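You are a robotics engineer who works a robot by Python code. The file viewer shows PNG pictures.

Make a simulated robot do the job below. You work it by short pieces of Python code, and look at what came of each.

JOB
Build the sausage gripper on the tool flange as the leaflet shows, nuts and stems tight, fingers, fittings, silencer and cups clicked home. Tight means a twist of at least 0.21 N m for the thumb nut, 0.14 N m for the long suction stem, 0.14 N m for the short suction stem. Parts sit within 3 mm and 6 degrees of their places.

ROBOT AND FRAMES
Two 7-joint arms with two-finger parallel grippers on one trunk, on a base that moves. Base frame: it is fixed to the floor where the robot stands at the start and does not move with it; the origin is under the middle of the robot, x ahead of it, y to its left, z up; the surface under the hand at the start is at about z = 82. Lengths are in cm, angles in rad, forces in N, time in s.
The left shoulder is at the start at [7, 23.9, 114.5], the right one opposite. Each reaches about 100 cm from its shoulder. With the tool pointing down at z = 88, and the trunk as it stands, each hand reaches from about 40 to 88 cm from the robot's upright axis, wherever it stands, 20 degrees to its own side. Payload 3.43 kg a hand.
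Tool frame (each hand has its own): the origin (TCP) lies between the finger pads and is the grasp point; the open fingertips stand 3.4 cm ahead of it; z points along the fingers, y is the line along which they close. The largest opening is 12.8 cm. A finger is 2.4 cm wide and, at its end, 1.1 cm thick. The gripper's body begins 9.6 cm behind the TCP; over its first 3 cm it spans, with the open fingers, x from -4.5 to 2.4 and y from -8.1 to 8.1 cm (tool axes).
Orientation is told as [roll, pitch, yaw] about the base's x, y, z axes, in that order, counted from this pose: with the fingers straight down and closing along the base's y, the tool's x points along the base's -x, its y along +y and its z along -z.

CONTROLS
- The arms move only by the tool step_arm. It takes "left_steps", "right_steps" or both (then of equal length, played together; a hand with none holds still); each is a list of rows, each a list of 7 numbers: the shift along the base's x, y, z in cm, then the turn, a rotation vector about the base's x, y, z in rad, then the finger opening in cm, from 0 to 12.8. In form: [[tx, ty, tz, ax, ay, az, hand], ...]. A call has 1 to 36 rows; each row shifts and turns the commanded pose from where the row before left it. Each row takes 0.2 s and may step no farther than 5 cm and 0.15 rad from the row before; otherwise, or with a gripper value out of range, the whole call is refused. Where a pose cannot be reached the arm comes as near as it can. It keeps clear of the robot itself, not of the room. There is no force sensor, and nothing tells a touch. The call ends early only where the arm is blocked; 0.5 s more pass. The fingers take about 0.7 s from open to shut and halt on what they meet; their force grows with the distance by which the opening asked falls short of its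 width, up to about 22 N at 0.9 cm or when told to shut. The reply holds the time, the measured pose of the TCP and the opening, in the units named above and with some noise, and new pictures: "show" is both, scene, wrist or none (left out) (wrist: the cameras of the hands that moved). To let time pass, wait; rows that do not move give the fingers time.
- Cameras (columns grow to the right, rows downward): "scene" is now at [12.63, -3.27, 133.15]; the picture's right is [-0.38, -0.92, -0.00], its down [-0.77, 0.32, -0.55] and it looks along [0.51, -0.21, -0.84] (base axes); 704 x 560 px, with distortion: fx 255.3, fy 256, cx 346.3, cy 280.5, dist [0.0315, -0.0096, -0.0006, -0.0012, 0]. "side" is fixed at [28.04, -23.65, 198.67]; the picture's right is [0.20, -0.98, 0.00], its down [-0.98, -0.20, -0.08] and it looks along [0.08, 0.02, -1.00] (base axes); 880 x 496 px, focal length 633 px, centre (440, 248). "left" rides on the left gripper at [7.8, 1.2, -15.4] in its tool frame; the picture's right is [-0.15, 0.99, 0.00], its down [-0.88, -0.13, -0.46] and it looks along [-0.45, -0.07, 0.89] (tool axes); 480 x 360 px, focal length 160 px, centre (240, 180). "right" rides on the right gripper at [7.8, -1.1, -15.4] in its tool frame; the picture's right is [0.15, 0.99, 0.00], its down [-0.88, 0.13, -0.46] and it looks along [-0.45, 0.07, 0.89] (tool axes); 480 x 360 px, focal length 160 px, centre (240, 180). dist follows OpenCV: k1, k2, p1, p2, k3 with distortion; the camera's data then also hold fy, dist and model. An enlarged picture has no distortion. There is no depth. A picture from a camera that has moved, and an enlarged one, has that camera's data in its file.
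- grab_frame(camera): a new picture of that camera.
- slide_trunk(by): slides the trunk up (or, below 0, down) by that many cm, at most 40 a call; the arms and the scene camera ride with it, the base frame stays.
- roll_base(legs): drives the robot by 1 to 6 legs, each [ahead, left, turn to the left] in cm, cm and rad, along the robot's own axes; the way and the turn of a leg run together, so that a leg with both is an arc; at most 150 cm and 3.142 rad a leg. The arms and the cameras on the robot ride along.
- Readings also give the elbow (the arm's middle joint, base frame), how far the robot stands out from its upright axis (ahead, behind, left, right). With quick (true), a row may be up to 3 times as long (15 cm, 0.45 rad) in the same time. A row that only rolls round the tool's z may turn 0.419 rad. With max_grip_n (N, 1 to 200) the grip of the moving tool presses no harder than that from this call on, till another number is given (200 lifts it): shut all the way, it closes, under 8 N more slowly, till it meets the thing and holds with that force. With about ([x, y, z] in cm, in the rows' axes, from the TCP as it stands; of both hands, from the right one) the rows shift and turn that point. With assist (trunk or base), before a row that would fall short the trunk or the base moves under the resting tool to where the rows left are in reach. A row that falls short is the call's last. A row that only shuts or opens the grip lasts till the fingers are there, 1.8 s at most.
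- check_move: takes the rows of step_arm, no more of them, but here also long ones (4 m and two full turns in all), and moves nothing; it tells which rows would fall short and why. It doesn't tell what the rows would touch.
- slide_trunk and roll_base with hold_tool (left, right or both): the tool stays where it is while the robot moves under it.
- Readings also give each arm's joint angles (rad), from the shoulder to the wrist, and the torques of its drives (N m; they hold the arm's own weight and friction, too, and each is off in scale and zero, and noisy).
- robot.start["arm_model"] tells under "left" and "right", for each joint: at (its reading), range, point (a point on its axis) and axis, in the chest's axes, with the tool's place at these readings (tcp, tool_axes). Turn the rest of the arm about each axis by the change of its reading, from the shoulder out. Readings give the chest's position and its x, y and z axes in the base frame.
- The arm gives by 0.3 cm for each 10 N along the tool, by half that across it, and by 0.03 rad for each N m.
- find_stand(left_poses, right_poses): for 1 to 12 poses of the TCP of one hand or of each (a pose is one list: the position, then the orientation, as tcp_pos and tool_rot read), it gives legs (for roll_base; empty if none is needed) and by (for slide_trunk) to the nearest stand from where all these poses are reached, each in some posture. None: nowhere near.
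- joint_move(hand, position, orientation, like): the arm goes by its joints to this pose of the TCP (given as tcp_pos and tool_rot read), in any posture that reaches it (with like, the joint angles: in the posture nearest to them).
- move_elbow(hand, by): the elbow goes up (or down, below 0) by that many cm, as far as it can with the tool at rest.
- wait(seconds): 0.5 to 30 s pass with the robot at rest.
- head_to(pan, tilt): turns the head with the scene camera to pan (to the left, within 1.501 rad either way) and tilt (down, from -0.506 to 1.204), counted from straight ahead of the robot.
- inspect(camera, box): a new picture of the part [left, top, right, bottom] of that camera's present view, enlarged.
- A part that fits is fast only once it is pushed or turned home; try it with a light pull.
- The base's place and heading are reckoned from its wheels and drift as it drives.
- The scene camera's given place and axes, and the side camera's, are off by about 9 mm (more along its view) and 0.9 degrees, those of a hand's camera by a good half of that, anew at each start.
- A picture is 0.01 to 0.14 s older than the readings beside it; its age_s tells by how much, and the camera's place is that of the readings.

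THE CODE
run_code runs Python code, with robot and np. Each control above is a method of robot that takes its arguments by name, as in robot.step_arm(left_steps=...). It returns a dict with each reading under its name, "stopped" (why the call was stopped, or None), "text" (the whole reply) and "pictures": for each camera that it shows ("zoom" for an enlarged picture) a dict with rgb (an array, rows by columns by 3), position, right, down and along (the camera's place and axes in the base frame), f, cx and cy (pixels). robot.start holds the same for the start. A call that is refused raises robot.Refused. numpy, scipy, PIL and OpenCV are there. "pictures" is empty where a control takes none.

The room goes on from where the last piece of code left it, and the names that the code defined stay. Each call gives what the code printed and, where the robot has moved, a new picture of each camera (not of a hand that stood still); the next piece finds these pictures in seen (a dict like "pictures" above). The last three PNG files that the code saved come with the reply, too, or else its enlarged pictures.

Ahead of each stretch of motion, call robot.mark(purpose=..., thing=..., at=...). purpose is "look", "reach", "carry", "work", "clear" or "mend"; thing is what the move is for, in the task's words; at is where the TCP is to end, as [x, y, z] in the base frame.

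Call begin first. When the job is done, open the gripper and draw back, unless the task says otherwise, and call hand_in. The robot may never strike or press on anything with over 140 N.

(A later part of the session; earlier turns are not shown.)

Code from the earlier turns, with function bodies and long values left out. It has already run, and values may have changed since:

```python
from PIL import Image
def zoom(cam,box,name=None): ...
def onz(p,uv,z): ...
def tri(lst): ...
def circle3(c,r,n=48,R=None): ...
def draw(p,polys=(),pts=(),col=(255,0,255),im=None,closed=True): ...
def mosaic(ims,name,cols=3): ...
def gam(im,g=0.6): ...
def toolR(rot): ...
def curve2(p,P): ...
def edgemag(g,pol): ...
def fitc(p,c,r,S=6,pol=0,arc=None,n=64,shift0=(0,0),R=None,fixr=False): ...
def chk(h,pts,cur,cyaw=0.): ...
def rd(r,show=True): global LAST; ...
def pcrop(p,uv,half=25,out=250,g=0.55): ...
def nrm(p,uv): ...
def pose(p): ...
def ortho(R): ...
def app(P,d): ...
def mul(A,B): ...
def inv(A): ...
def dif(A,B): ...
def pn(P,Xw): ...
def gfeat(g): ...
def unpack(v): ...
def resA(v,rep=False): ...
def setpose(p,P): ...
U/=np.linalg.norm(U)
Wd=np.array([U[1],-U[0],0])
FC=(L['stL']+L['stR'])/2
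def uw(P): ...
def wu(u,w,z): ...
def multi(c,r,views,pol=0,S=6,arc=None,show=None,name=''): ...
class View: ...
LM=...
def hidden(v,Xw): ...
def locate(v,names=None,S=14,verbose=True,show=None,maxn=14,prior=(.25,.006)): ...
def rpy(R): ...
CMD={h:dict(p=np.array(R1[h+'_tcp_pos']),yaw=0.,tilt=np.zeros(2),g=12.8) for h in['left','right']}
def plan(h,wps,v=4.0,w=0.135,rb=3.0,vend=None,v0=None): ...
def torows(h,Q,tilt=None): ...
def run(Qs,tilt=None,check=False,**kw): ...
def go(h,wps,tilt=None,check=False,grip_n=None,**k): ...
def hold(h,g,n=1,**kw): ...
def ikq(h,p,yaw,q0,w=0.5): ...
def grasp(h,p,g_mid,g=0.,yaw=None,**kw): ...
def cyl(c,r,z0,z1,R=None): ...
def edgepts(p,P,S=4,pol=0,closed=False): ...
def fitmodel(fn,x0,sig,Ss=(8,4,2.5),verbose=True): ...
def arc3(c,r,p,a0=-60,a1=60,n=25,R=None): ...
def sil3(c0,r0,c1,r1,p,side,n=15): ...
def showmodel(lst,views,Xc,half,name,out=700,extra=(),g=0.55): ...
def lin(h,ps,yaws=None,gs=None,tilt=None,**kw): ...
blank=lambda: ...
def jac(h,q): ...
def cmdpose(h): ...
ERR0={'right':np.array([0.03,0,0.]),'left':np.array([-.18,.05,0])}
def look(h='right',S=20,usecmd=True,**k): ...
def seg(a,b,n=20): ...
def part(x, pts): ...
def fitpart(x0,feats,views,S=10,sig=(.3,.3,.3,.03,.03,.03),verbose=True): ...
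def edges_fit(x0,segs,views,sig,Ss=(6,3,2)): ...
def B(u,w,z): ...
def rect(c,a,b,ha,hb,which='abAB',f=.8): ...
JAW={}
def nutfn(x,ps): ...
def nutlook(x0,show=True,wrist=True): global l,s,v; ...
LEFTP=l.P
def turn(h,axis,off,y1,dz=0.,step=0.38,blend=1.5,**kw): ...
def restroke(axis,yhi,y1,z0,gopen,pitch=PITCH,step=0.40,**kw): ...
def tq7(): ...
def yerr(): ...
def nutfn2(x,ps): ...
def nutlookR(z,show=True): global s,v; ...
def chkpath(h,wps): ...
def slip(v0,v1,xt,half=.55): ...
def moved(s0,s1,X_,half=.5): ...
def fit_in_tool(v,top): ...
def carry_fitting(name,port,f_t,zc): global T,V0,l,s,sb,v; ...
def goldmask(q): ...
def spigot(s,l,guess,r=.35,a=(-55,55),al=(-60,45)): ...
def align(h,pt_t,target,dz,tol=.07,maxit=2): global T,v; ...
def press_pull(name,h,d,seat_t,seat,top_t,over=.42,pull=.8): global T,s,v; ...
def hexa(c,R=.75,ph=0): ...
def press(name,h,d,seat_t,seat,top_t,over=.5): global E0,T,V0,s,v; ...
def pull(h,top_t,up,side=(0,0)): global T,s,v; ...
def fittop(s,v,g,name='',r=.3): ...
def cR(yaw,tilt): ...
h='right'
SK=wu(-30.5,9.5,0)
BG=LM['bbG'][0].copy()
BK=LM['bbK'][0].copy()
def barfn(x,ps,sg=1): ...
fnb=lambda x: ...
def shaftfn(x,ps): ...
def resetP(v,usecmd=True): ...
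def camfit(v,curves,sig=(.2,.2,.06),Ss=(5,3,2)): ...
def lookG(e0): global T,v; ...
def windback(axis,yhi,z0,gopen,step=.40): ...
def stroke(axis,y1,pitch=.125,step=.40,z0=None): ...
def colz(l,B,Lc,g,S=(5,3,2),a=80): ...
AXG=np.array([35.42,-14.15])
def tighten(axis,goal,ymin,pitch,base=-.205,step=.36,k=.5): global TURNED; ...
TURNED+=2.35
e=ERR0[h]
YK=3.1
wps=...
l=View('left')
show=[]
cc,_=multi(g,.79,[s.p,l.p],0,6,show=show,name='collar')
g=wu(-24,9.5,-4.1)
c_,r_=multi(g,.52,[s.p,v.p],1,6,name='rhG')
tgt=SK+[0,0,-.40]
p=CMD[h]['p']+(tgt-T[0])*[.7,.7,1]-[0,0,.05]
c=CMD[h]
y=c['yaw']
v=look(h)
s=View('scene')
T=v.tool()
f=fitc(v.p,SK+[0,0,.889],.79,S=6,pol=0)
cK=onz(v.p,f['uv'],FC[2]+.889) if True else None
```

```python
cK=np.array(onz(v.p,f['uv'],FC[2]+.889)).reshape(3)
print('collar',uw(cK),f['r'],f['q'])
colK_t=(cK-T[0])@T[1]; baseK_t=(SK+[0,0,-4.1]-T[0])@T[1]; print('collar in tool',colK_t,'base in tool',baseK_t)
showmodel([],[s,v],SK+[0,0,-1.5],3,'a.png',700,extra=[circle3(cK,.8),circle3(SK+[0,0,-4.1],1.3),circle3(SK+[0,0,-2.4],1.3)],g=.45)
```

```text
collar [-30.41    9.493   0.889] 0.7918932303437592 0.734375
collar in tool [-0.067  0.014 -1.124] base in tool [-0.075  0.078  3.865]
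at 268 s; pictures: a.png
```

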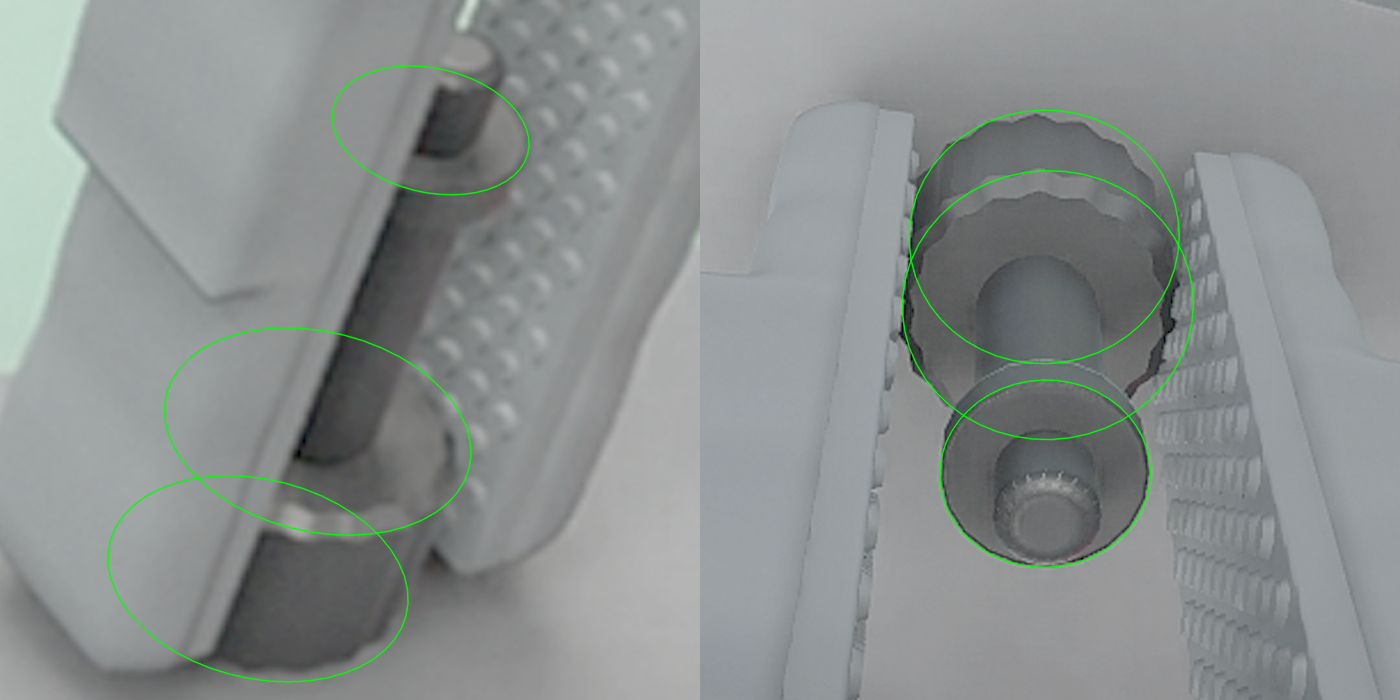

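```python
V0=v; baseK_t=np.array([-.075,0.0,3.865])
p=CMD[h]['p'].copy(); e=ERR0[h]; Y1=3.95
R1=toolR([0,0,Y1]); hov=BK+[0,0,1.4]-R1@baseK_t-e
wps=[(p+[0,0,2.6],None,None),(wu(-26,7.5,8.4)-e,YK+.25,None),(hov+[0,0,1.5],Y1,None),(hov,Y1,None)]
robot.mark(purpose='carry',thing='short suction stem',at=[float(a) for a in hov])
go(h,wps,rb=[1,4,1.2],w=.145,v0=.9,tilt=(-.003,-.002))
v=look(h); s=View('scene'); locate(s); T=v.tool()
l=View('left'); l.P=LEFTP; locate(l)
b=T[0]+T[1]@baseK_t; print('base off',uw(b)-uw(BK))
ex=[circle3(b,1.3),circle3(BK,1.1),circle3(T[0]+T[1]@colK_t,.8)]
showmodel([],[s,l,v],BK+[0,0,2.2],4.2,'a.png',640,extra=ex,g=.45)
```

```text
right t 270.7 rows 10 cmd [ 31.572 -38.764  94.489   3.95    0.   ] read-cmd [-0.192  0.154 -0.009] rot [0.005, 0.003, -2.329] grip 2.42 
  q [1.71, 1.052, -1.6, 2.33, 1.676, -1.588, -2.679] tq [16.03, -2.63, 6.15, -1.94, 0.01, -0.09, -0.26] chest [-12.33, -10.31, 113.99]
right loc [-0.119  0.039 -0.061] [ 0.298 -0.573  2.041] rim:0.0 rh1:0.1 rhG:0.1
right TCP [ 31.496 -38.692  94.559] uw [-12.429  -0.086   7.128] err [-0.076  0.073  0.07 ] tilt/yaw err [5.362 3.356 2.107]
scene loc [-0.018 -0.009  0.001] [-0.125  0.022 -0.41 ] capA:0.1 capB:0.4 cupB:0.5 cupS:0.6 rh1:0.1 rh2:0.2 nutL:0.2 nutR:0.4 rhG:0.1
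left loc [-0.131  0.011  0.026] [0.346 0.69  0.522] capA:0.7 capB:0.5 rh1:0.0 rh2:0.0 nutL:0.3 nutR:0.4 rhG:0.1
base off [ 0.054 -0.092  1.469]
at 271 s; pictures: scene, right, side, a.png
```

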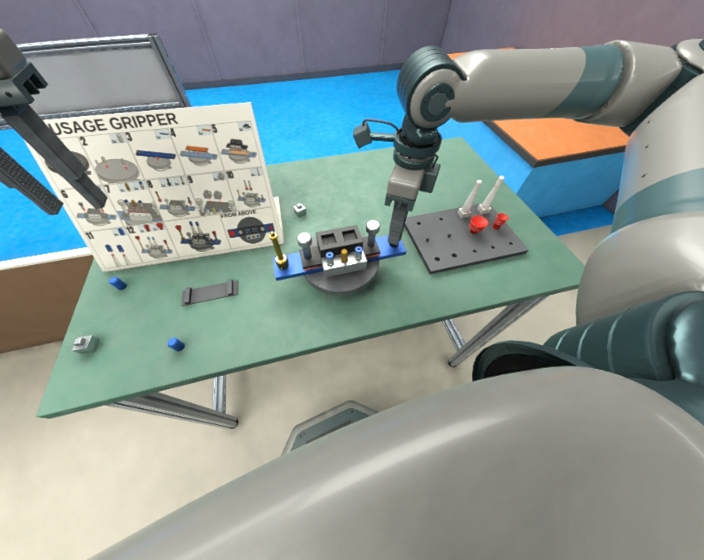

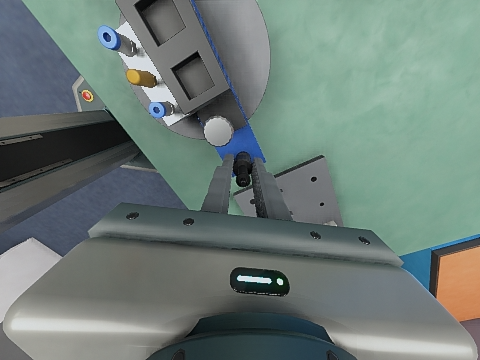

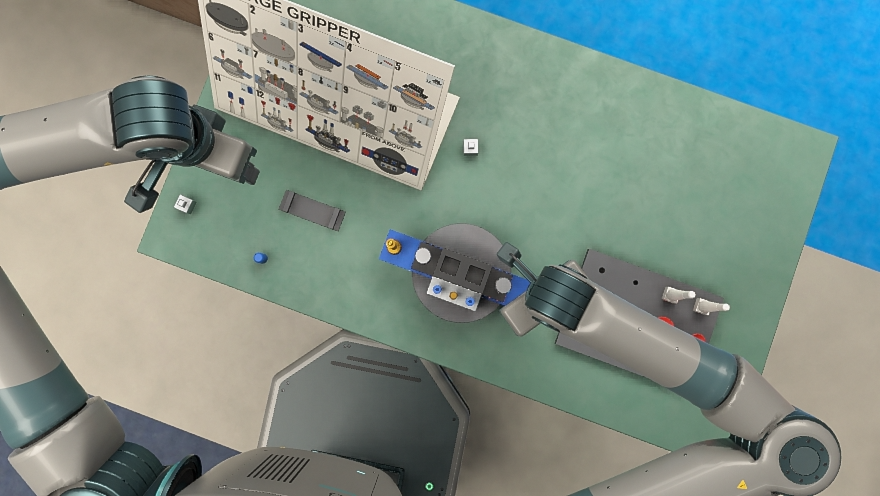

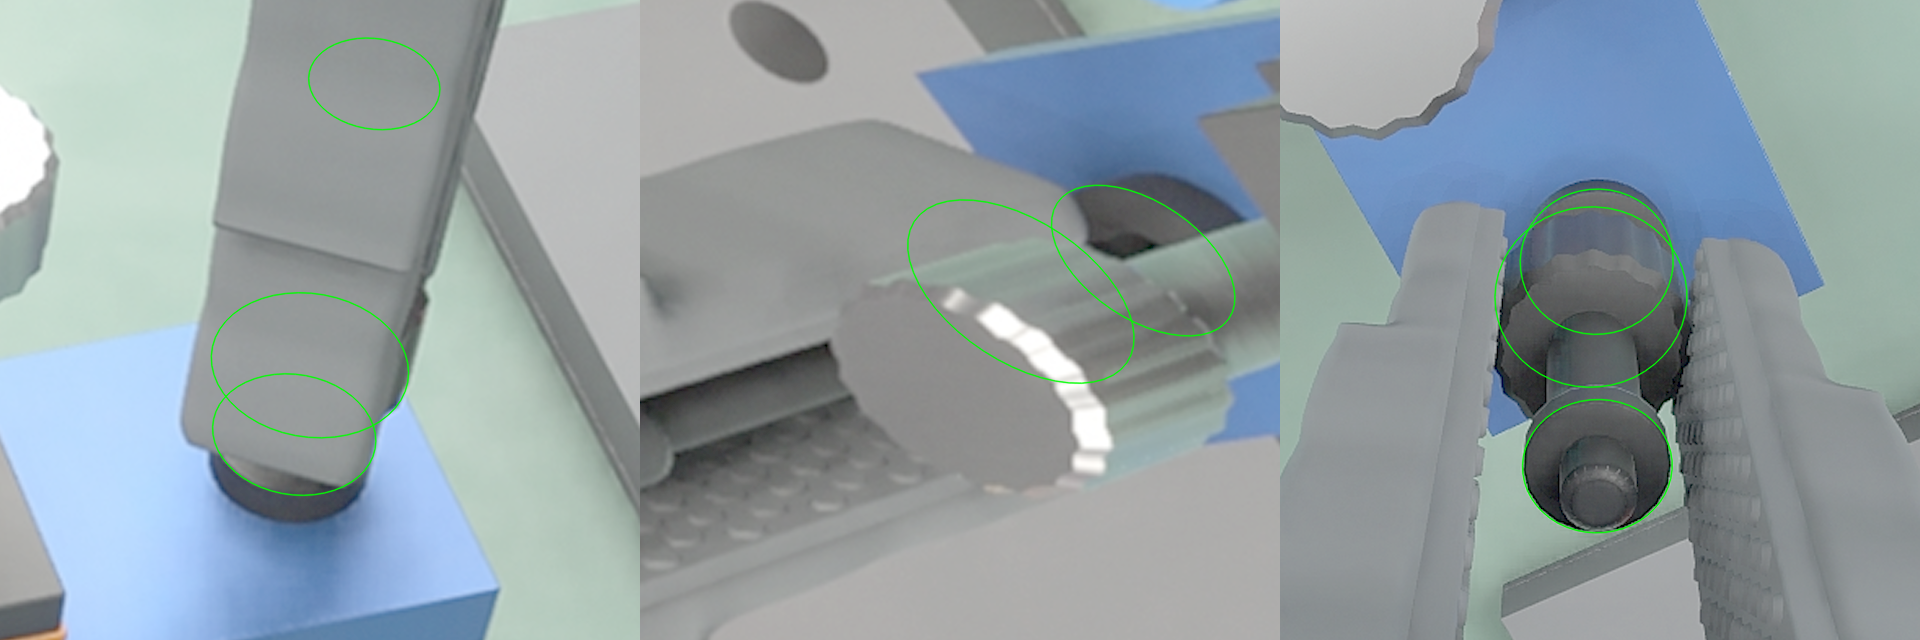

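```python
LM.pop('bbK',None)
robot.mark(purpose='carry',thing='short suction stem into the black boss',at=[float(a) for a in BK+[0,0,4.25]])
p0=CMD[h]['p'].copy(); d=.6*(-.054*U+.092*Wd)
lin(h,[p0+d-[0,0,.25],p0+d-[0,0,.5]])
v=look(h); T=v.tool(); b=T[0]+T[1]@baseK_t; print('base off',uw(b)-uw(BK)); blank()
```

```text
right t 271.5 rows 2 cmd [ 31.622 -38.805  93.989   3.95    0.   ] read-cmd [-0.092  0.175  0.111] rot [0.008, 0.004, -2.327] grip 2.42 
  q [1.702, 1.054, -1.604, 2.33, 1.662, -1.583, -2.681] tq [15.91, -2.21, 5.78, -1.64, 0.11, -0.06, -0.21] chest [-12.32, -10.3, 113.99]
right loc [-0.082 -0.033 -0.05 ] [ 0.825 -1.22   0.378] rim:0.0 rh1:0.0 rhG:0.0
right TCP [ 31.605 -38.692  94.012] uw [-12.412   0.022   6.581] err [-0.017  0.112  0.023] tilt/yaw err [6.975 4.695 5.299]
base off [0.071 0.024 0.922]
at 272 s; pictures: scene, right, side
```

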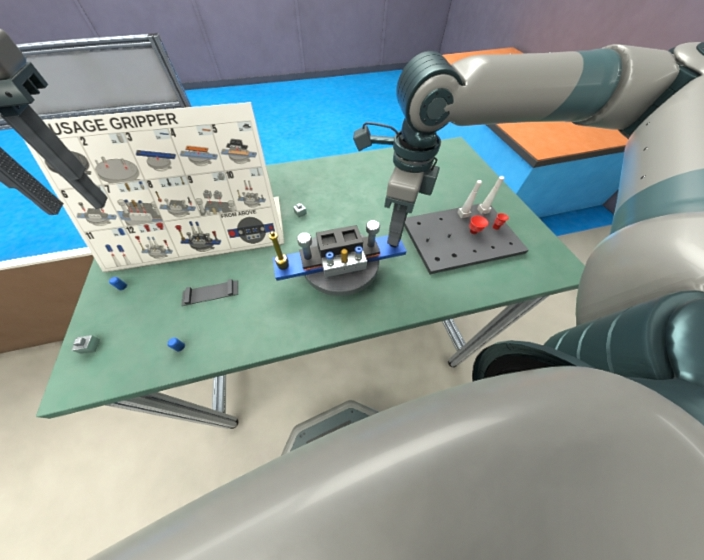

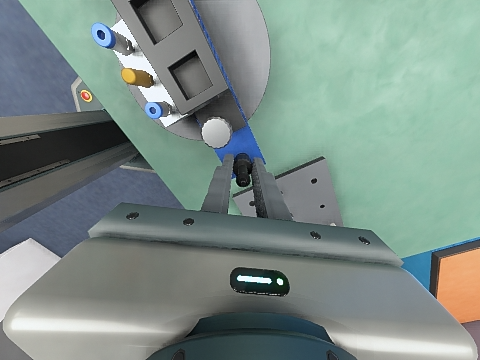

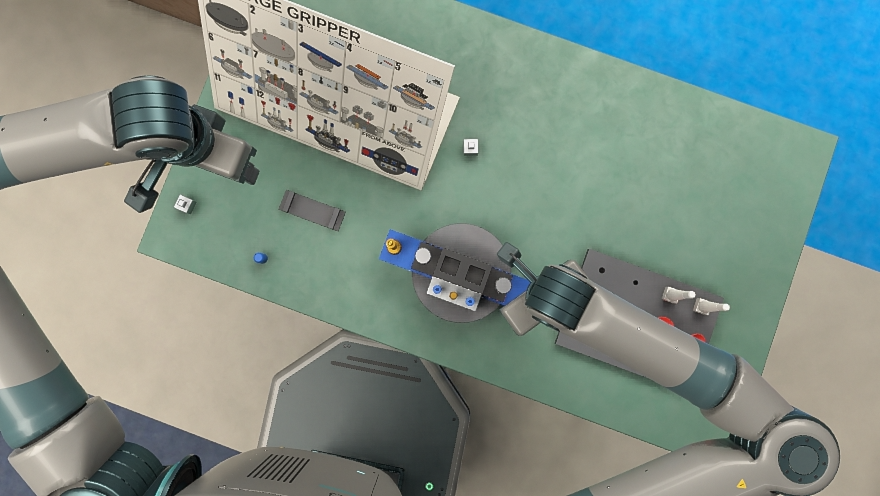

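```python
V0=v; p0=CMD[h]['p'].copy(); d=-.05*U-.01*Wd
lin(h,[p0+d-[0,0,.15],p0+d-[0,0,.42],p0+d-[0,0,.68]])
v=look(h,usecmd=False); T=v.tool(); b=T[0]+T[1]@baseK_t; print('base off',uw(b)-uw(BK),'slip',slip(V0,v,colK_t)); blank()
```

```text
right t 272.4 rows 3 cmd [ 31.604 -38.853  93.309   3.95    0.   ] read-cmd [-0.104  0.053  0.201] rot [0.006, 0.003, -2.327] grip 2.42 
  q [1.689, 1.056, -1.607, 2.328, 1.649, -1.578, -2.684] tq [13.55, -2.96, 3.78, -1.62, 0.29, -0.33, -0.27] chest [-12.44, -10.16, 114.08]
right loc [ 0.052 -0.055 -0.098] [1.048 0.317 1.728] rim:0.0 rh1:0.1 rhG:0.1
right TCP [ 31.611 -38.744  93.566] uw [-12.463   0.037   6.135] err [0.008 0.108 0.256] tilt/yaw err [6.905 4.189 4.792]
base off [0.019 0.037 0.476] slip (array([ 0.   , -0.022]), 0.9831893444061279)
at 272 s; pictures: scene, right, side
```

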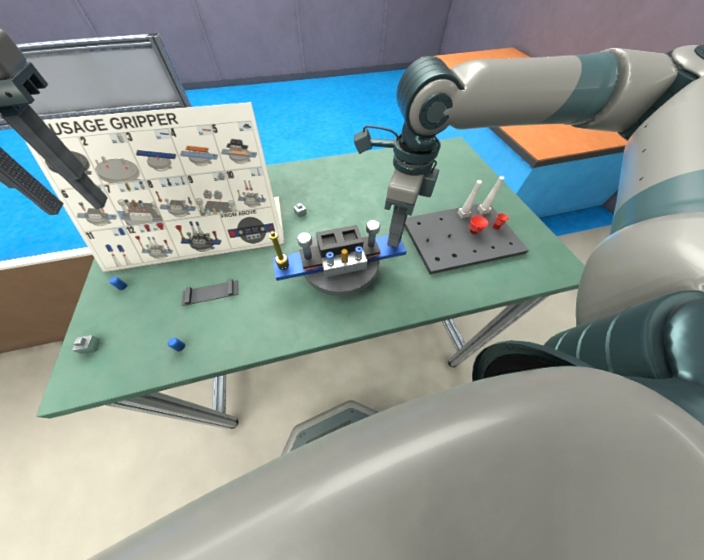

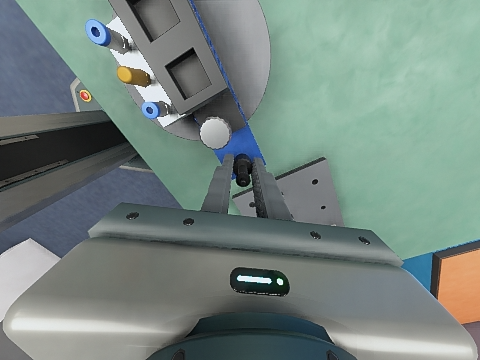

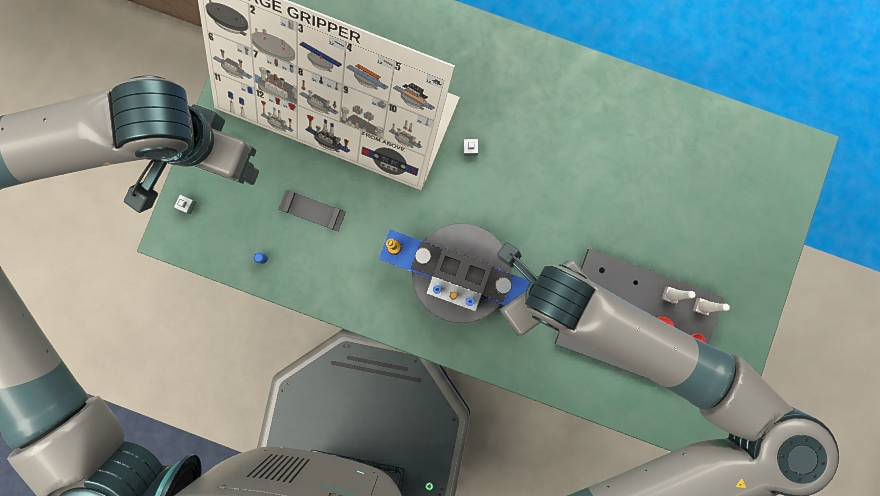

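```python
AXK=np.array([31.55,-38.87]); V0=v
robot.mark(purpose='work',thing='short suction stem: screw in',at=[float(a) for a in CMD[h]['p']-[0,0,.06]])
r=turn(h,AXK,.07,-1.2,dz=-.05,step=.39,tilt=(-.006,-.003)); TURNED=5.15
print('tq7',tq7(),'yerr',yerr())
v=look(h,usecmd=False); T=v.tool(); s=View('scene'); locate(s)
b=T[0]+T[1]@baseK_t; print('base off',uw(b)-uw(BK))
g=BK+[0,0,4.99+.3]
showmodel([],[s,v],BK+[0,0,3],4,'a.png',700,extra=[circle3(BK+[0,0,.3],1.3),circle3(g,.8)],g=.45)
```

```text
right t 275.8 rows 14 cmd [ 31.525 -38.805  93.259  -1.2     0.   ] read-cmd [-0.125 -0.075  0.221] rot [0.001, 0.0, -1.192] grip 2.42 
  q [1.785, 1.049, -1.73, 2.327, 1.663, -1.52, 2.457] tq [15.75, -4.05, 5.2, -2.72, -0.51, -0.21, -0.23] chest [-12.44, -10.18, 114.08]
tq7 -0.23 yerr 0.008000000000000007
right loc [ 0.097 -0.08  -0.021] [-0.5    3.871 -6.521] rim:0.0 rh1:0.1 rh2:0.1
right TCP [ 31.504 -38.734  93.467] uw [-12.47   -0.071   6.036] err [-0.021  0.071  0.208] tilt/yaw err [ 1.56  -0.411 15.568]
scene loc [-0.019 -0.006 -0.004] [-0.069 -0.036 -0.465] capA:0.1 capB:0.4 cupB:0.5 cupS:0.6 rh1:0.1 rh2:0.2 nutL:0.1 nutR:0.4 rhG:0.2
base off [ 0.014 -0.014  0.378]
at 276 s; pictures: scene, right, side, a.png
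```

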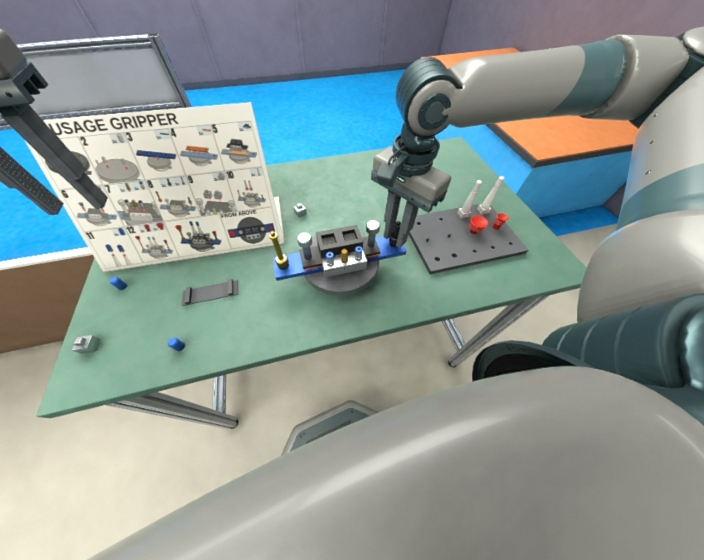

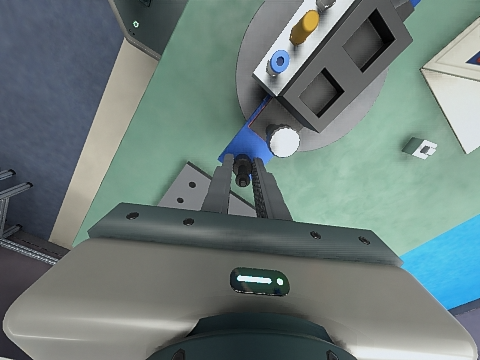

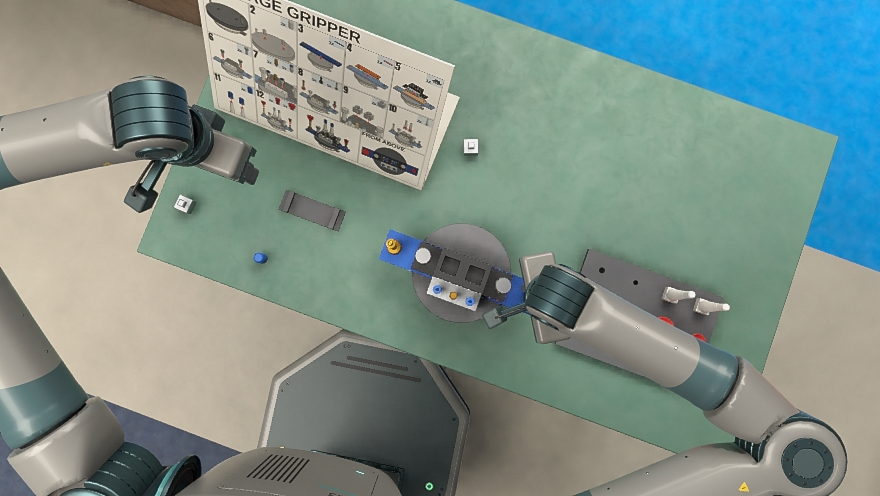

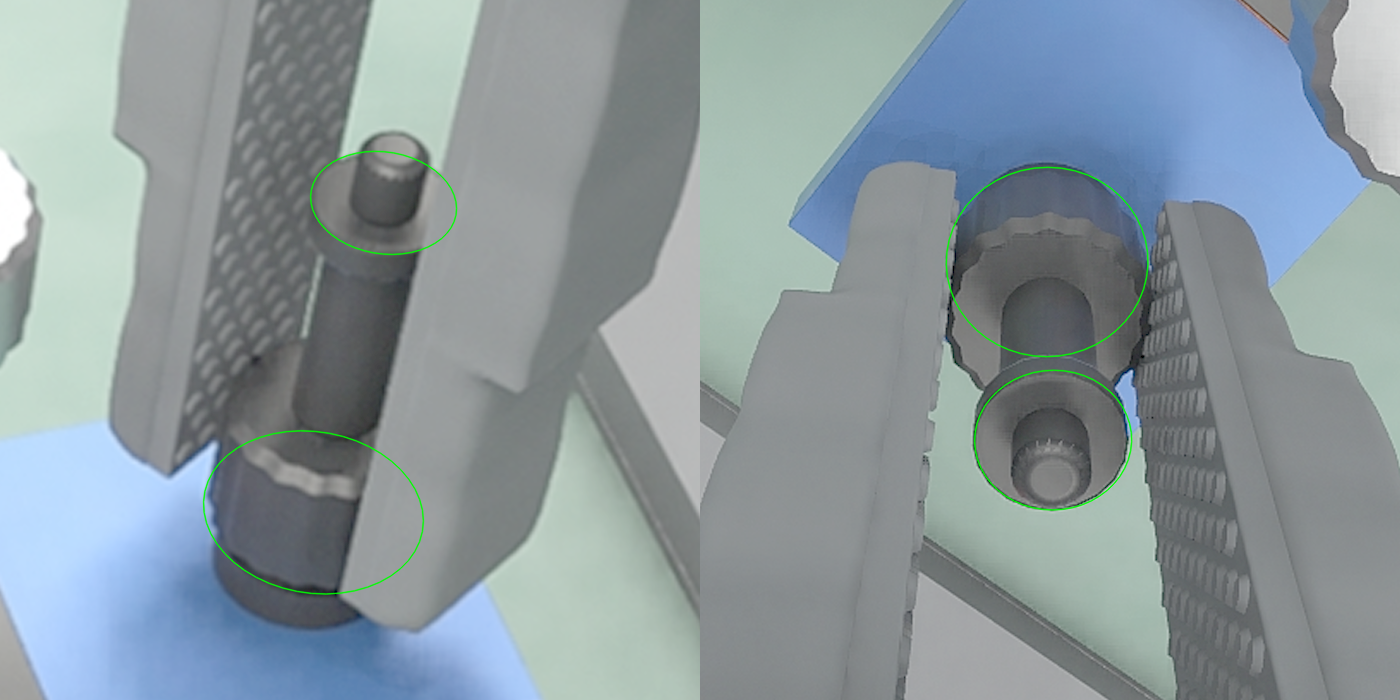

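```python
def colz2(s,B,Lc,g):
    s.around(B+[0,0,Lc+g],1.6); p=s.p
    f=lambda x:[(p,arc3(B+x[1]*U+[0,0,Lc+x[0]],.8,p,-130,15)),(p,arc3(B+x[1]*U+[0,0,Lc-.4+x[0]],.8,p,-70,15))]
    return fitmodel(f,[g,0],[.2,.1],(4,3,2))
colz2(s,BK,4.99,.3)
for k in range(2):
    windback(AXK,3.95,93.27-.1*k,3.6); stroke(AXK,-1.2); TURNED+=5.15; print('tq7',tq7(),'yerr',yerr(),TURNED)
    s=View('scene'); locate(s,verbose=False); colz2(s,BK,4.99,.2-.1*k)
    if tq7()>-.13: break
showmodel([],[s],BK+[0,0,3],4,'a.png',700,extra=[circle3(BK+[0,0,.1],1.3),circle3(BK+[0,0,5.09],.8)],g=.45); pass
```

```text
fit [ 0.262 -0.059] +- [0.011 0.008] med res [0.15, 0.44]
right t 279.5 rows 14 cmd [ 31.55 -38.87  93.27   3.95   3.6 ] read-cmd [ 0.    0.06 -0.02] rot [0.01, -0.001, -2.326] grip 3.62 
  q [1.712, 1.052, -1.639, 2.33, 1.648, -1.567, -2.683] tq [16.0, -3.35, 5.61, -2.3, 0.02, -0.1, -0.27] chest [-12.31, -10.34, 114.0]
right t 283.1 rows 14 cmd [ 31.55  -38.87   93.168  -1.2     0.   ] read-cmd [-0.11   0.11  -0.038] rot [0.001, -0.002, -1.199] grip 2.43 
  q [1.778, 1.051, -1.731, 2.327, 1.655, -1.515, 2.463] tq [16.54, -4.21, 5.23, -3.05, -0.8, -0.34, -0.2] chest [-12.26, -10.24, 114.06]
tq7 -0.2 yerr 0.001000000000000334 10.3
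fit [ 0.161 -0.055] +- [0.011 0.009] med res [0.18, 0.48]
right t 286.8 rows 14 cmd [ 31.55 -38.87  93.17   3.95   3.6 ] read-cmd [-0.09 -0.03  0.07] rot [0.007, 0.001, -2.328] grip 3.61 
  q [1.688, 1.056, -1.63, 2.33, 1.632, -1.566, -2.684] tq [16.09, -2.12, 6.03, -1.5, 0.03, -0.14, -0.26] chest [-12.39, -10.29, 114.39]
right t 290.5 rows 14 cmd [ 31.55  -38.87   93.068  -1.2     0.   ] read-cmd [-0.05   0.     0.022] rot [0.002, -0.001, -1.203] grip 2.45 
  q [1.773, 1.054, -1.73, 2.328, 1.651, -1.513, 2.464] tq [16.65, -3.68, 6.2, -3.47, -0.7, -0.52, -0.21] chest [-12.51, -10.15, 114.11]
tq7 -0.21 yerr -0.0030000000000001137 15.450000000000001
fit [ 0.062 -0.059] +- [0.009 0.008] med res [0.12, 0.36]
at 291 s; pictures: scene, right, side, a.png
```

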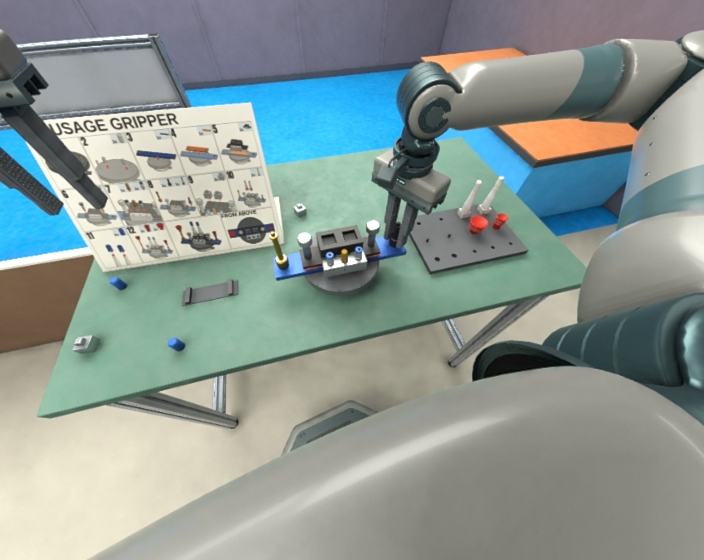

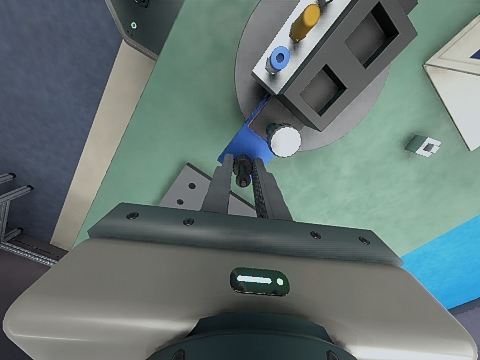

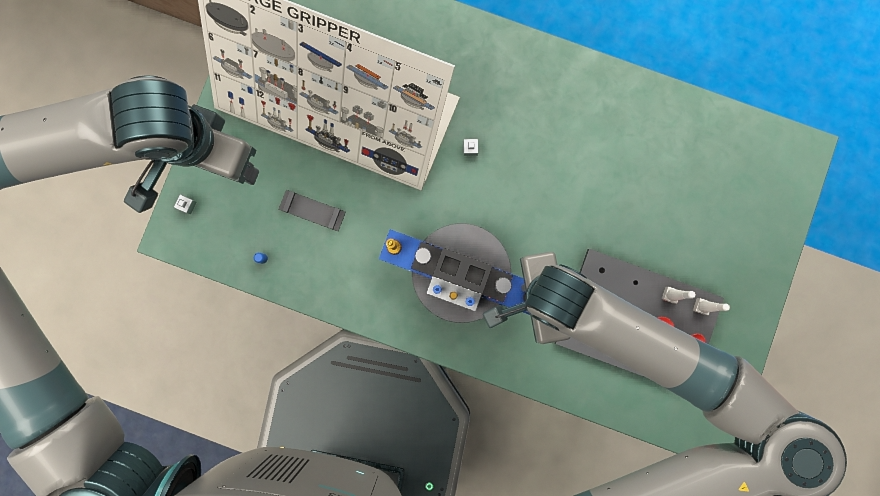

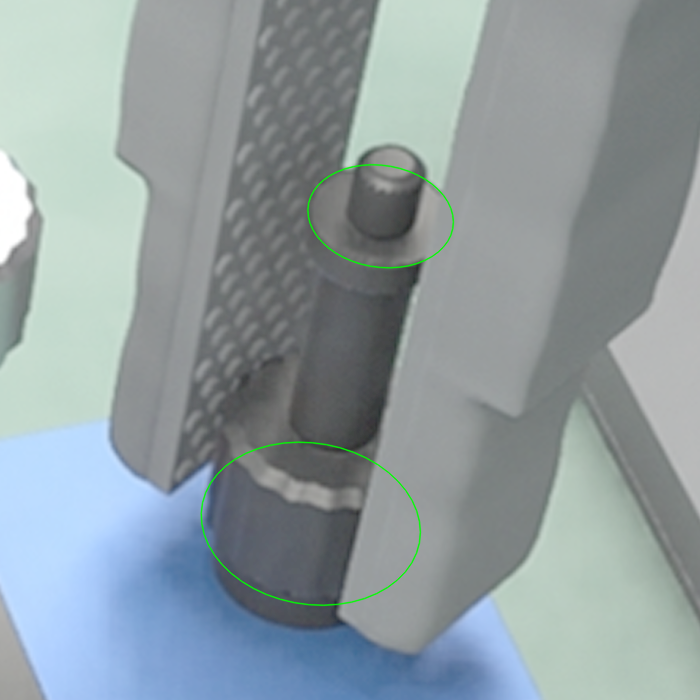

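```python
windback(AXK,3.6,93.1,3.6); stroke(AXK,3.6-3.05); TURNED+=3.05; print('tq7',tq7(),'yerr',yerr(),TURNED)
tighten(AXK,.245,-1.3,.125,k=.33)
s=View('scene'); locate(s,verbose=False); blank()
```

```text
right t 294.4 rows 14 cmd [ 31.55 -38.87  93.1    3.6    3.6 ] read-cmd [-0.09  0.08  0.04] rot [0.005, 0.003, -2.682] grip 3.68 
  q [1.719, 1.054, -1.648, 2.328, 1.649, -1.56, -2.334] tq [15.97, -3.45, 5.69, -2.09, 0.01, -0.13, -0.18] chest [-12.36, -10.37, 113.83]
right t 297.1 rows 9 cmd [ 31.55  -38.87   93.039   0.55    0.   ] read-cmd [-0.1    0.07  -0.029] rot [0.002, 0.004, 0.551] grip 2.44 
  q [1.778, 1.052, -1.716, 2.323, 1.67, -1.527, 0.705] tq [15.81, -4.13, 5.08, -1.87, -0.17, 0.01, -0.1] chest [-12.44, -10.31, 113.42]
tq7 -0.1 yerr 0.0009999999999998899 18.5
turned 18.86 yaw 0.19 twist 0.34 yerr 0.018 [15.03, -3.27, 5.29, -2.84, 0.2, -0.08, 0.14]
at 298 s; pictures: scene, right, side
```

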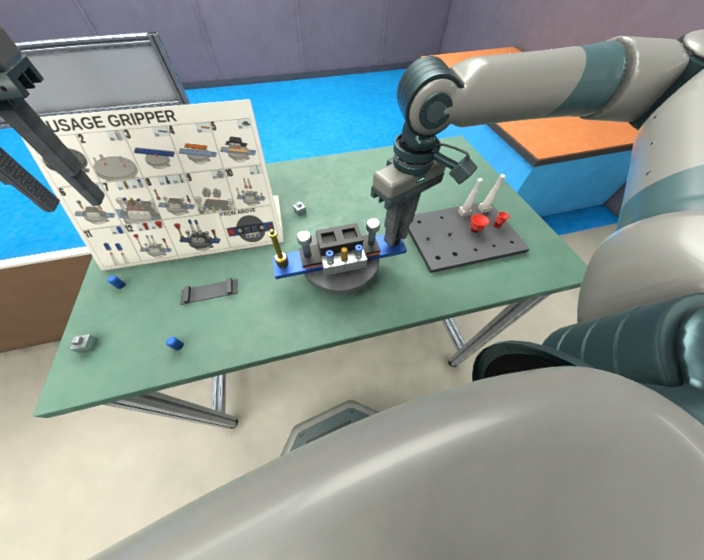

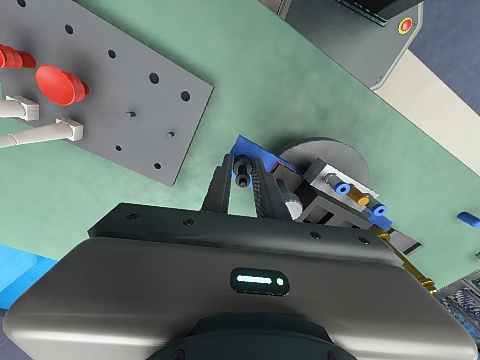

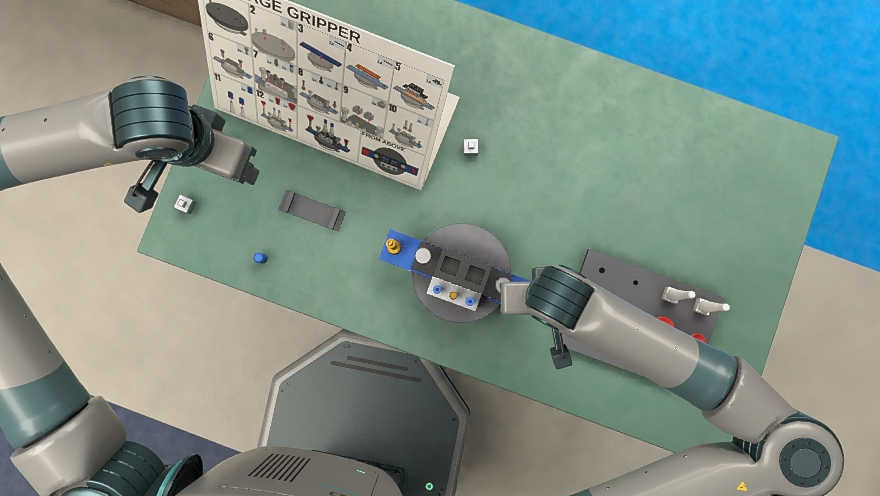

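```python
print(JAW)
sd=View('side'); l=View('left'); l.P=LEFTP; locate(l)
JA=np.array([56.969,-23.746,84.10]); JB=np.array([36.243,26.006,84.08])
mosaic([gam(vv.crop(J,3,480)['rgb'],.8) for J in (JA,JB) for vv in (s,sd)]+[gam(vv.crop(np.array([58,-19,92.]),20,480)['rgb'],.8) for vv in (s,sd)]+[gam(l.crop(JB,3,480)['rgb'],.8)],'a.png',4)
z=zoom('scene',[195,180,250,230]); Image.fromarray(z['rgb']).save('b.png')
```

```text
{'A': array([ 56.969, -23.746,  84.099,   0.212,   1.275]), 'B': array([36.243, 26.006, 84.078, -0.233,  1.28 ])}
left loc [-0.112 -0.012  0.018] [0.07  0.671 0.38 ] capA:0.6 capB:0.4 rh1:0.1 rh2:0.1 nutL:0.2 nutR:0.3 rhG:0.1
at 298 s; pictures: a.png, b.png
```

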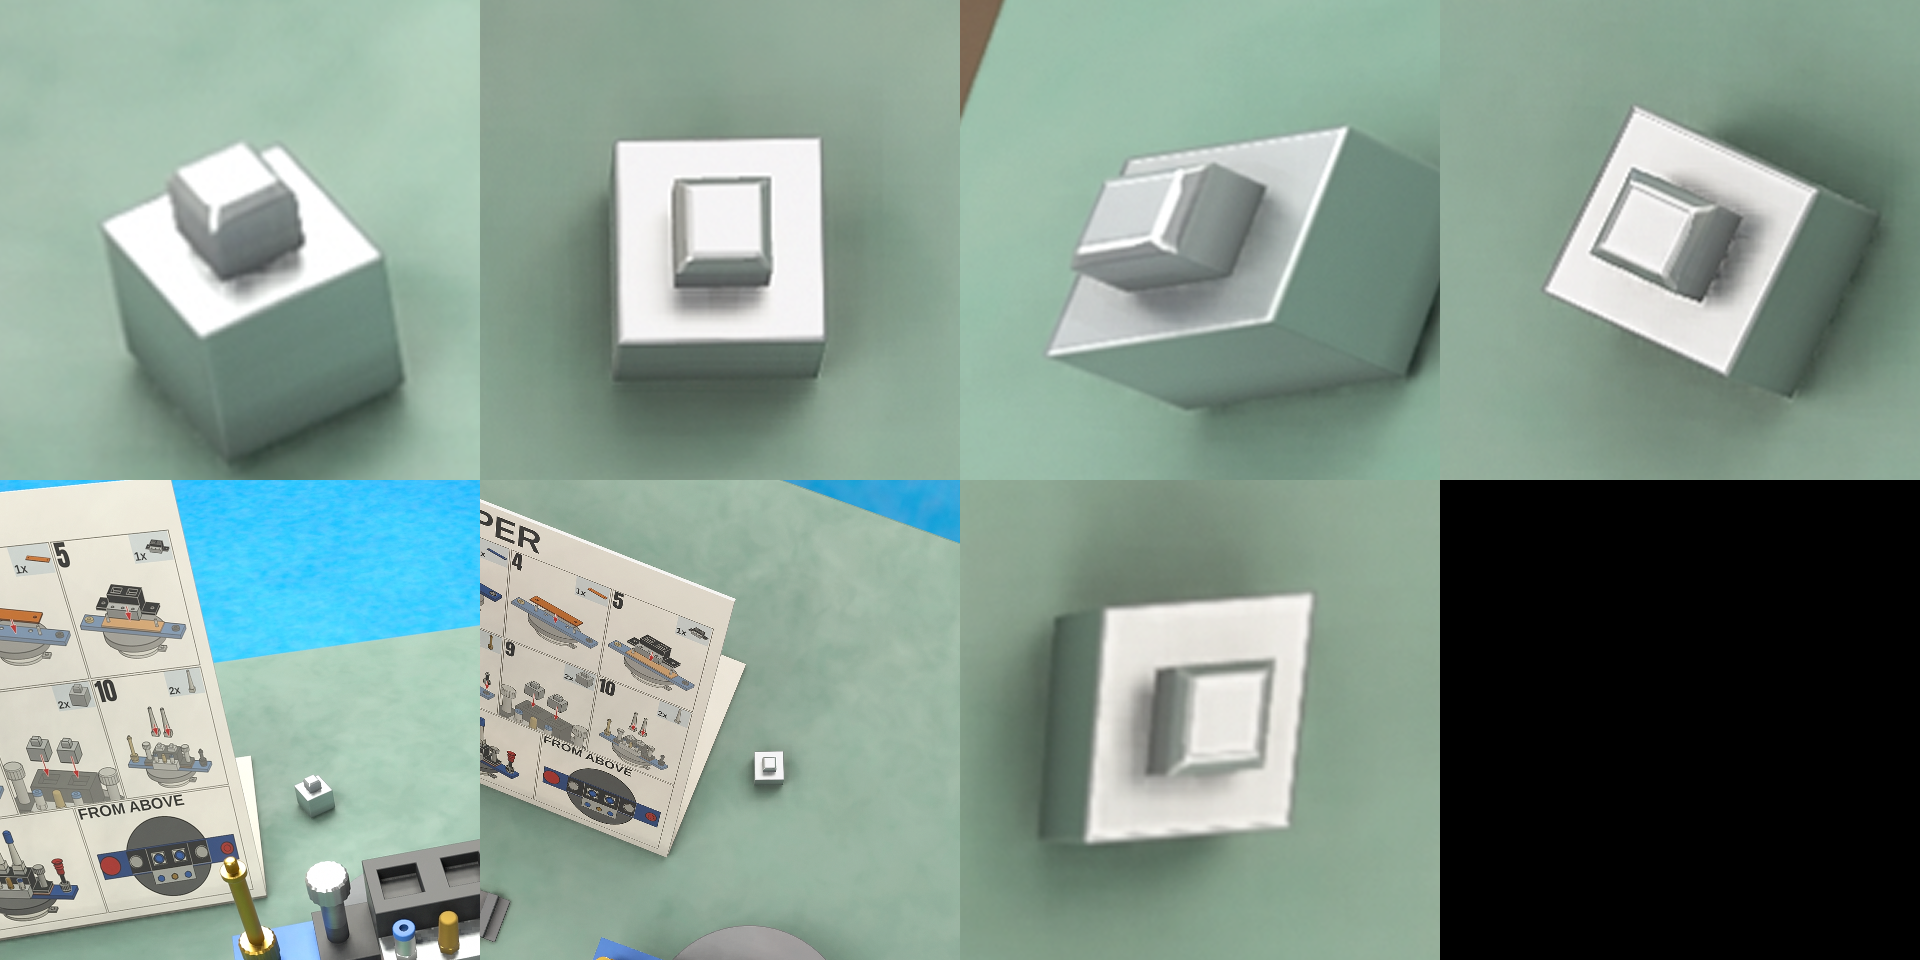

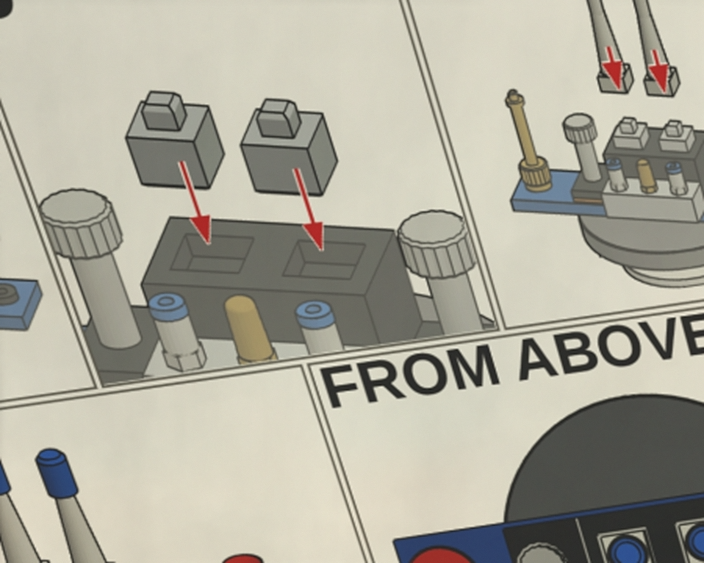

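```python
Xc=np.array([58,-19,92.]); qs=s.crop(Xc,20,480); qd=sd.crop(Xc,20,480)
low=tri([(qs,np.array([267,417.])),(qd,np.array([187,377.]))]); rear=tri([(qs,np.array([252,277.])),(qd,np.array([265,184.]))])
g=np.array([62.2,-19,108.5]); a_=s.crop(g,3,500); b_=sd.crop(g,3,500)
print(low,rear); 
mosaic([draw(a_,[circle3(g,.1)],col=(255,0,0)),draw(b_,[circle3(g,.1)],col=(255,0,0))],'a.png')
topc=g; along=np.array([55.2,25,82])-low; along[2]=0; along/=np.linalg.norm(along)
PL=np.array([low+(topc-low)*a+along*b for a in np.linspace(0,1,60) for b in np.linspace(0,12,25)])
def clear_(p,R):
    q=(PL-p)@R
    def box(lo,hi): return np.linalg.norm(np.maximum(np.maximum(np.array(lo)-q,q-np.array(hi)),0),axis=1).min()
    return [round(x_,1) for x_ in (box([-4.5,-8.1,-18],[2.4,8.1,-9.6]),box([-2.6,-8.1,-18],[2.4,8.1,-9.6]),box([-6.5,-6.5,-34],[6.5,6.5,-18]),box([-1.2,-4,-9.6],[1.2,4,3.4]))]
def tiltv(yaw,th): return np.array([-np.sin(yaw),np.cos(yaw)])*th
for th in (0,-.15,-.2,-.25,-.3):
    R=cR(1.783,tiltv(1.783,th)).as_matrix()@toolR([0,0,0]); tip=np.r_[JA[:2],83.3]; p=tip-R[:,2]*3.4
    print(th,R[:,2].round(2),[clear_(p+[0,0,dz],R) for dz in (0,3,6)])
```

```text
[ 47.445 -16.308  82.141] [ 66.318 -19.883  82.015]
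0 [ 0.  0. -1.] [[np.float64(0.0), np.float64(1.7), np.float64(0.0), np.float64(4.9)], [np.float64(0.0), np.float64(1.1), np.float64(0.0), np.float64(4.2)], [np.float64(0.0), np.float64(0.9), np.float64(2.2), np.float64(3.6)]]
-0.15 [-0.03  0.15 -0.99] [[np.float64(3.0), np.float64(4.8), np.float64(0.8), np.float64(6.8)], [np.float64(2.3), np.float64(4.2), np.float64(0.3), np.float64(6.1)], [np.float64(1.9), np.float64(3.8), np.float64(2.9), np.float64(5.5)]]
-0.2 [-0.04  0.19 -0.98] [[np.float64(4.0), np.float64(5.9), np.float64(2.0), np.float64(7.4)], [np.float64(3.4), np.float64(5.3), np.float64(1.4), np.float64(6.8)], [np.float64(2.8), np.float64(4.7), np.float64(3.4), np.float64(6.2)]]
-0.25 [-0.05  0.24 -0.97] [[np.float64(4.8), np.float64(6.7), np.float64(3.1), np.float64(7.7)], [np.float64(4.1), np.float64(6.0), np.float64(2.5), np.float64(7.0)], [np.float64(3.5), np.float64(5.4), np.float64(4.0), np.float64(6.3)]]
-0.3 [-0.06  0.29 -0.96] [[np.float64(5.4), np.float64(7.3), np.float64(4.2), np.float64(7.8)], [np.float64(4.8), np.float64(6.7), np.float64(3.7), np.float64(7.0)], [np.float64(4.2), np.float64(6.1), np.float64(4.8), np.float64(6.3)]]
at 298 s; pictures: a.png
```

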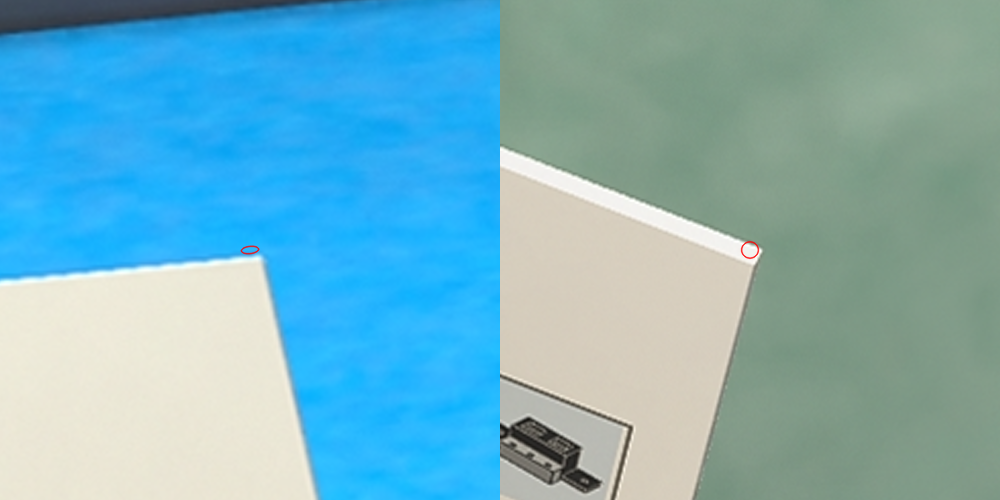

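```python
def torows(h,Q,tilt=None):
    n=len(Q)-1; t0=np.array(CMD[h]['tilt'],float)
    if Q.shape[1]>5: TT=Q[:,5:7]
    else:
        t1=t0 if tilt is None else np.array(tilt,float); TT=np.linspace(t0,t1,n+1)
    rows=[]
    for i in range(n):
        rv=(cR(Q[i+1,3],TT[i+1])*cR(Q[i,3],TT[i]).inv()).as_rotvec()
        rows.append([float(a) for a in (*(Q[i+1,:3]-Q[i,:3]),*rv,Q[i+1,4])])
    return rows
_run=run
def run(Qs,tilt=None,check=False,**kw):
    r=_run(Qs,tilt,check,**kw)
    if not check:
        for h_,Q in Qs.items():
            if Q.shape[1]>5: CMD[h_]['tilt']=Q[-1,5:7].copy()
    return r
def lean(h,Q,th0,th1,f0,f1,bias1=None):
    """add tilt columns: lean about the closing axis from th0 to th1 between fractions f0..f1 of the rows"""
    n=len(Q)-1; a=np.clip((np.arange(n+1)/n-f0)/(f1-f0),0,1); th=th0+(th1-th0)*a
    b0=np.array(CMD[h]['tilt'])-tiltv(Q[0,3],th0); b1=b0 if bias1 is None else np.array(bias1)
    return np.c_[Q,np.array([tiltv(y,t)+b0+(b1-b0)*i/n for i,(y,t) in enumerate(zip(Q[:,3],th))])]
def Rof(q): return cR(q[3],q[5:7]).as_matrix()@toolR([0,0,0])
TH=-.25; YA=.212+np.pi/2
RA=cR(YA,tiltv(YA,TH)).as_matrix()@toolR([0,0,0]); gA=np.r_[JA[:2],83.72]-3.1*RA[:,2]
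p=CMD['right']['p'].copy(); e=ERR0['right']; y0=CMD['right']['yaw']
wpsR=[(p+[0,0,5.6],None,4.0),(p+[2.5,0,7],y0+.2,4.0),(gA+[-4,-4.5,7.5],YA-.03,4.2),(gA+[0,-.6,4.4]-e,YA,4.2),(gA+[0,0,2.4]-e,YA,4.2)]
c0=CMD['right']['g']; CMD['right']['g']=3.8
QR=lean('right',plan('right',wpsR,rb=[.6,2,4,1],w=.14),0,TH,.15,.85,bias1=(-.002,-.002)); CMD['right']['g']=c0
print(len(QR),[min(clear_(q[:3],Rof(q))) for q in QR]); print(max(np.linalg.norm(r_[3:6]) for r_ in torows('right',QR)))
gB=np.r_[JB[:2],86.52]; eL=ERR0['left']
QL=plan('left',[(gB+[0,-1,9]-eL,-.233,4.2),(gB+[0,0,2.6]-eL,-.233,4.2)],rb=5,v=2.5); print(len(QL))
run({'right':QR,'left':QL},check=True)
```

```text
18 [np.float64(24.8), np.float64(25.6), np.float64(26.7), np.float64(26.3), np.float64(25.1), np.float64(23.4), np.float64(21.7), np.float64(20.0), np.float64(18.2), np.float64(16.3), np.float64(13.9), np.float64(11.4), np.float64(9.1), np.float64(6.8), np.float64(5.4), np.float64(4.1), np.float64(2.8), np.float64(2.4)]
0.14081584690899226
15
right 17 rows: every row is in reach
left 17 rows: every row is in reach
at 298 s; pictures: scene, side
```

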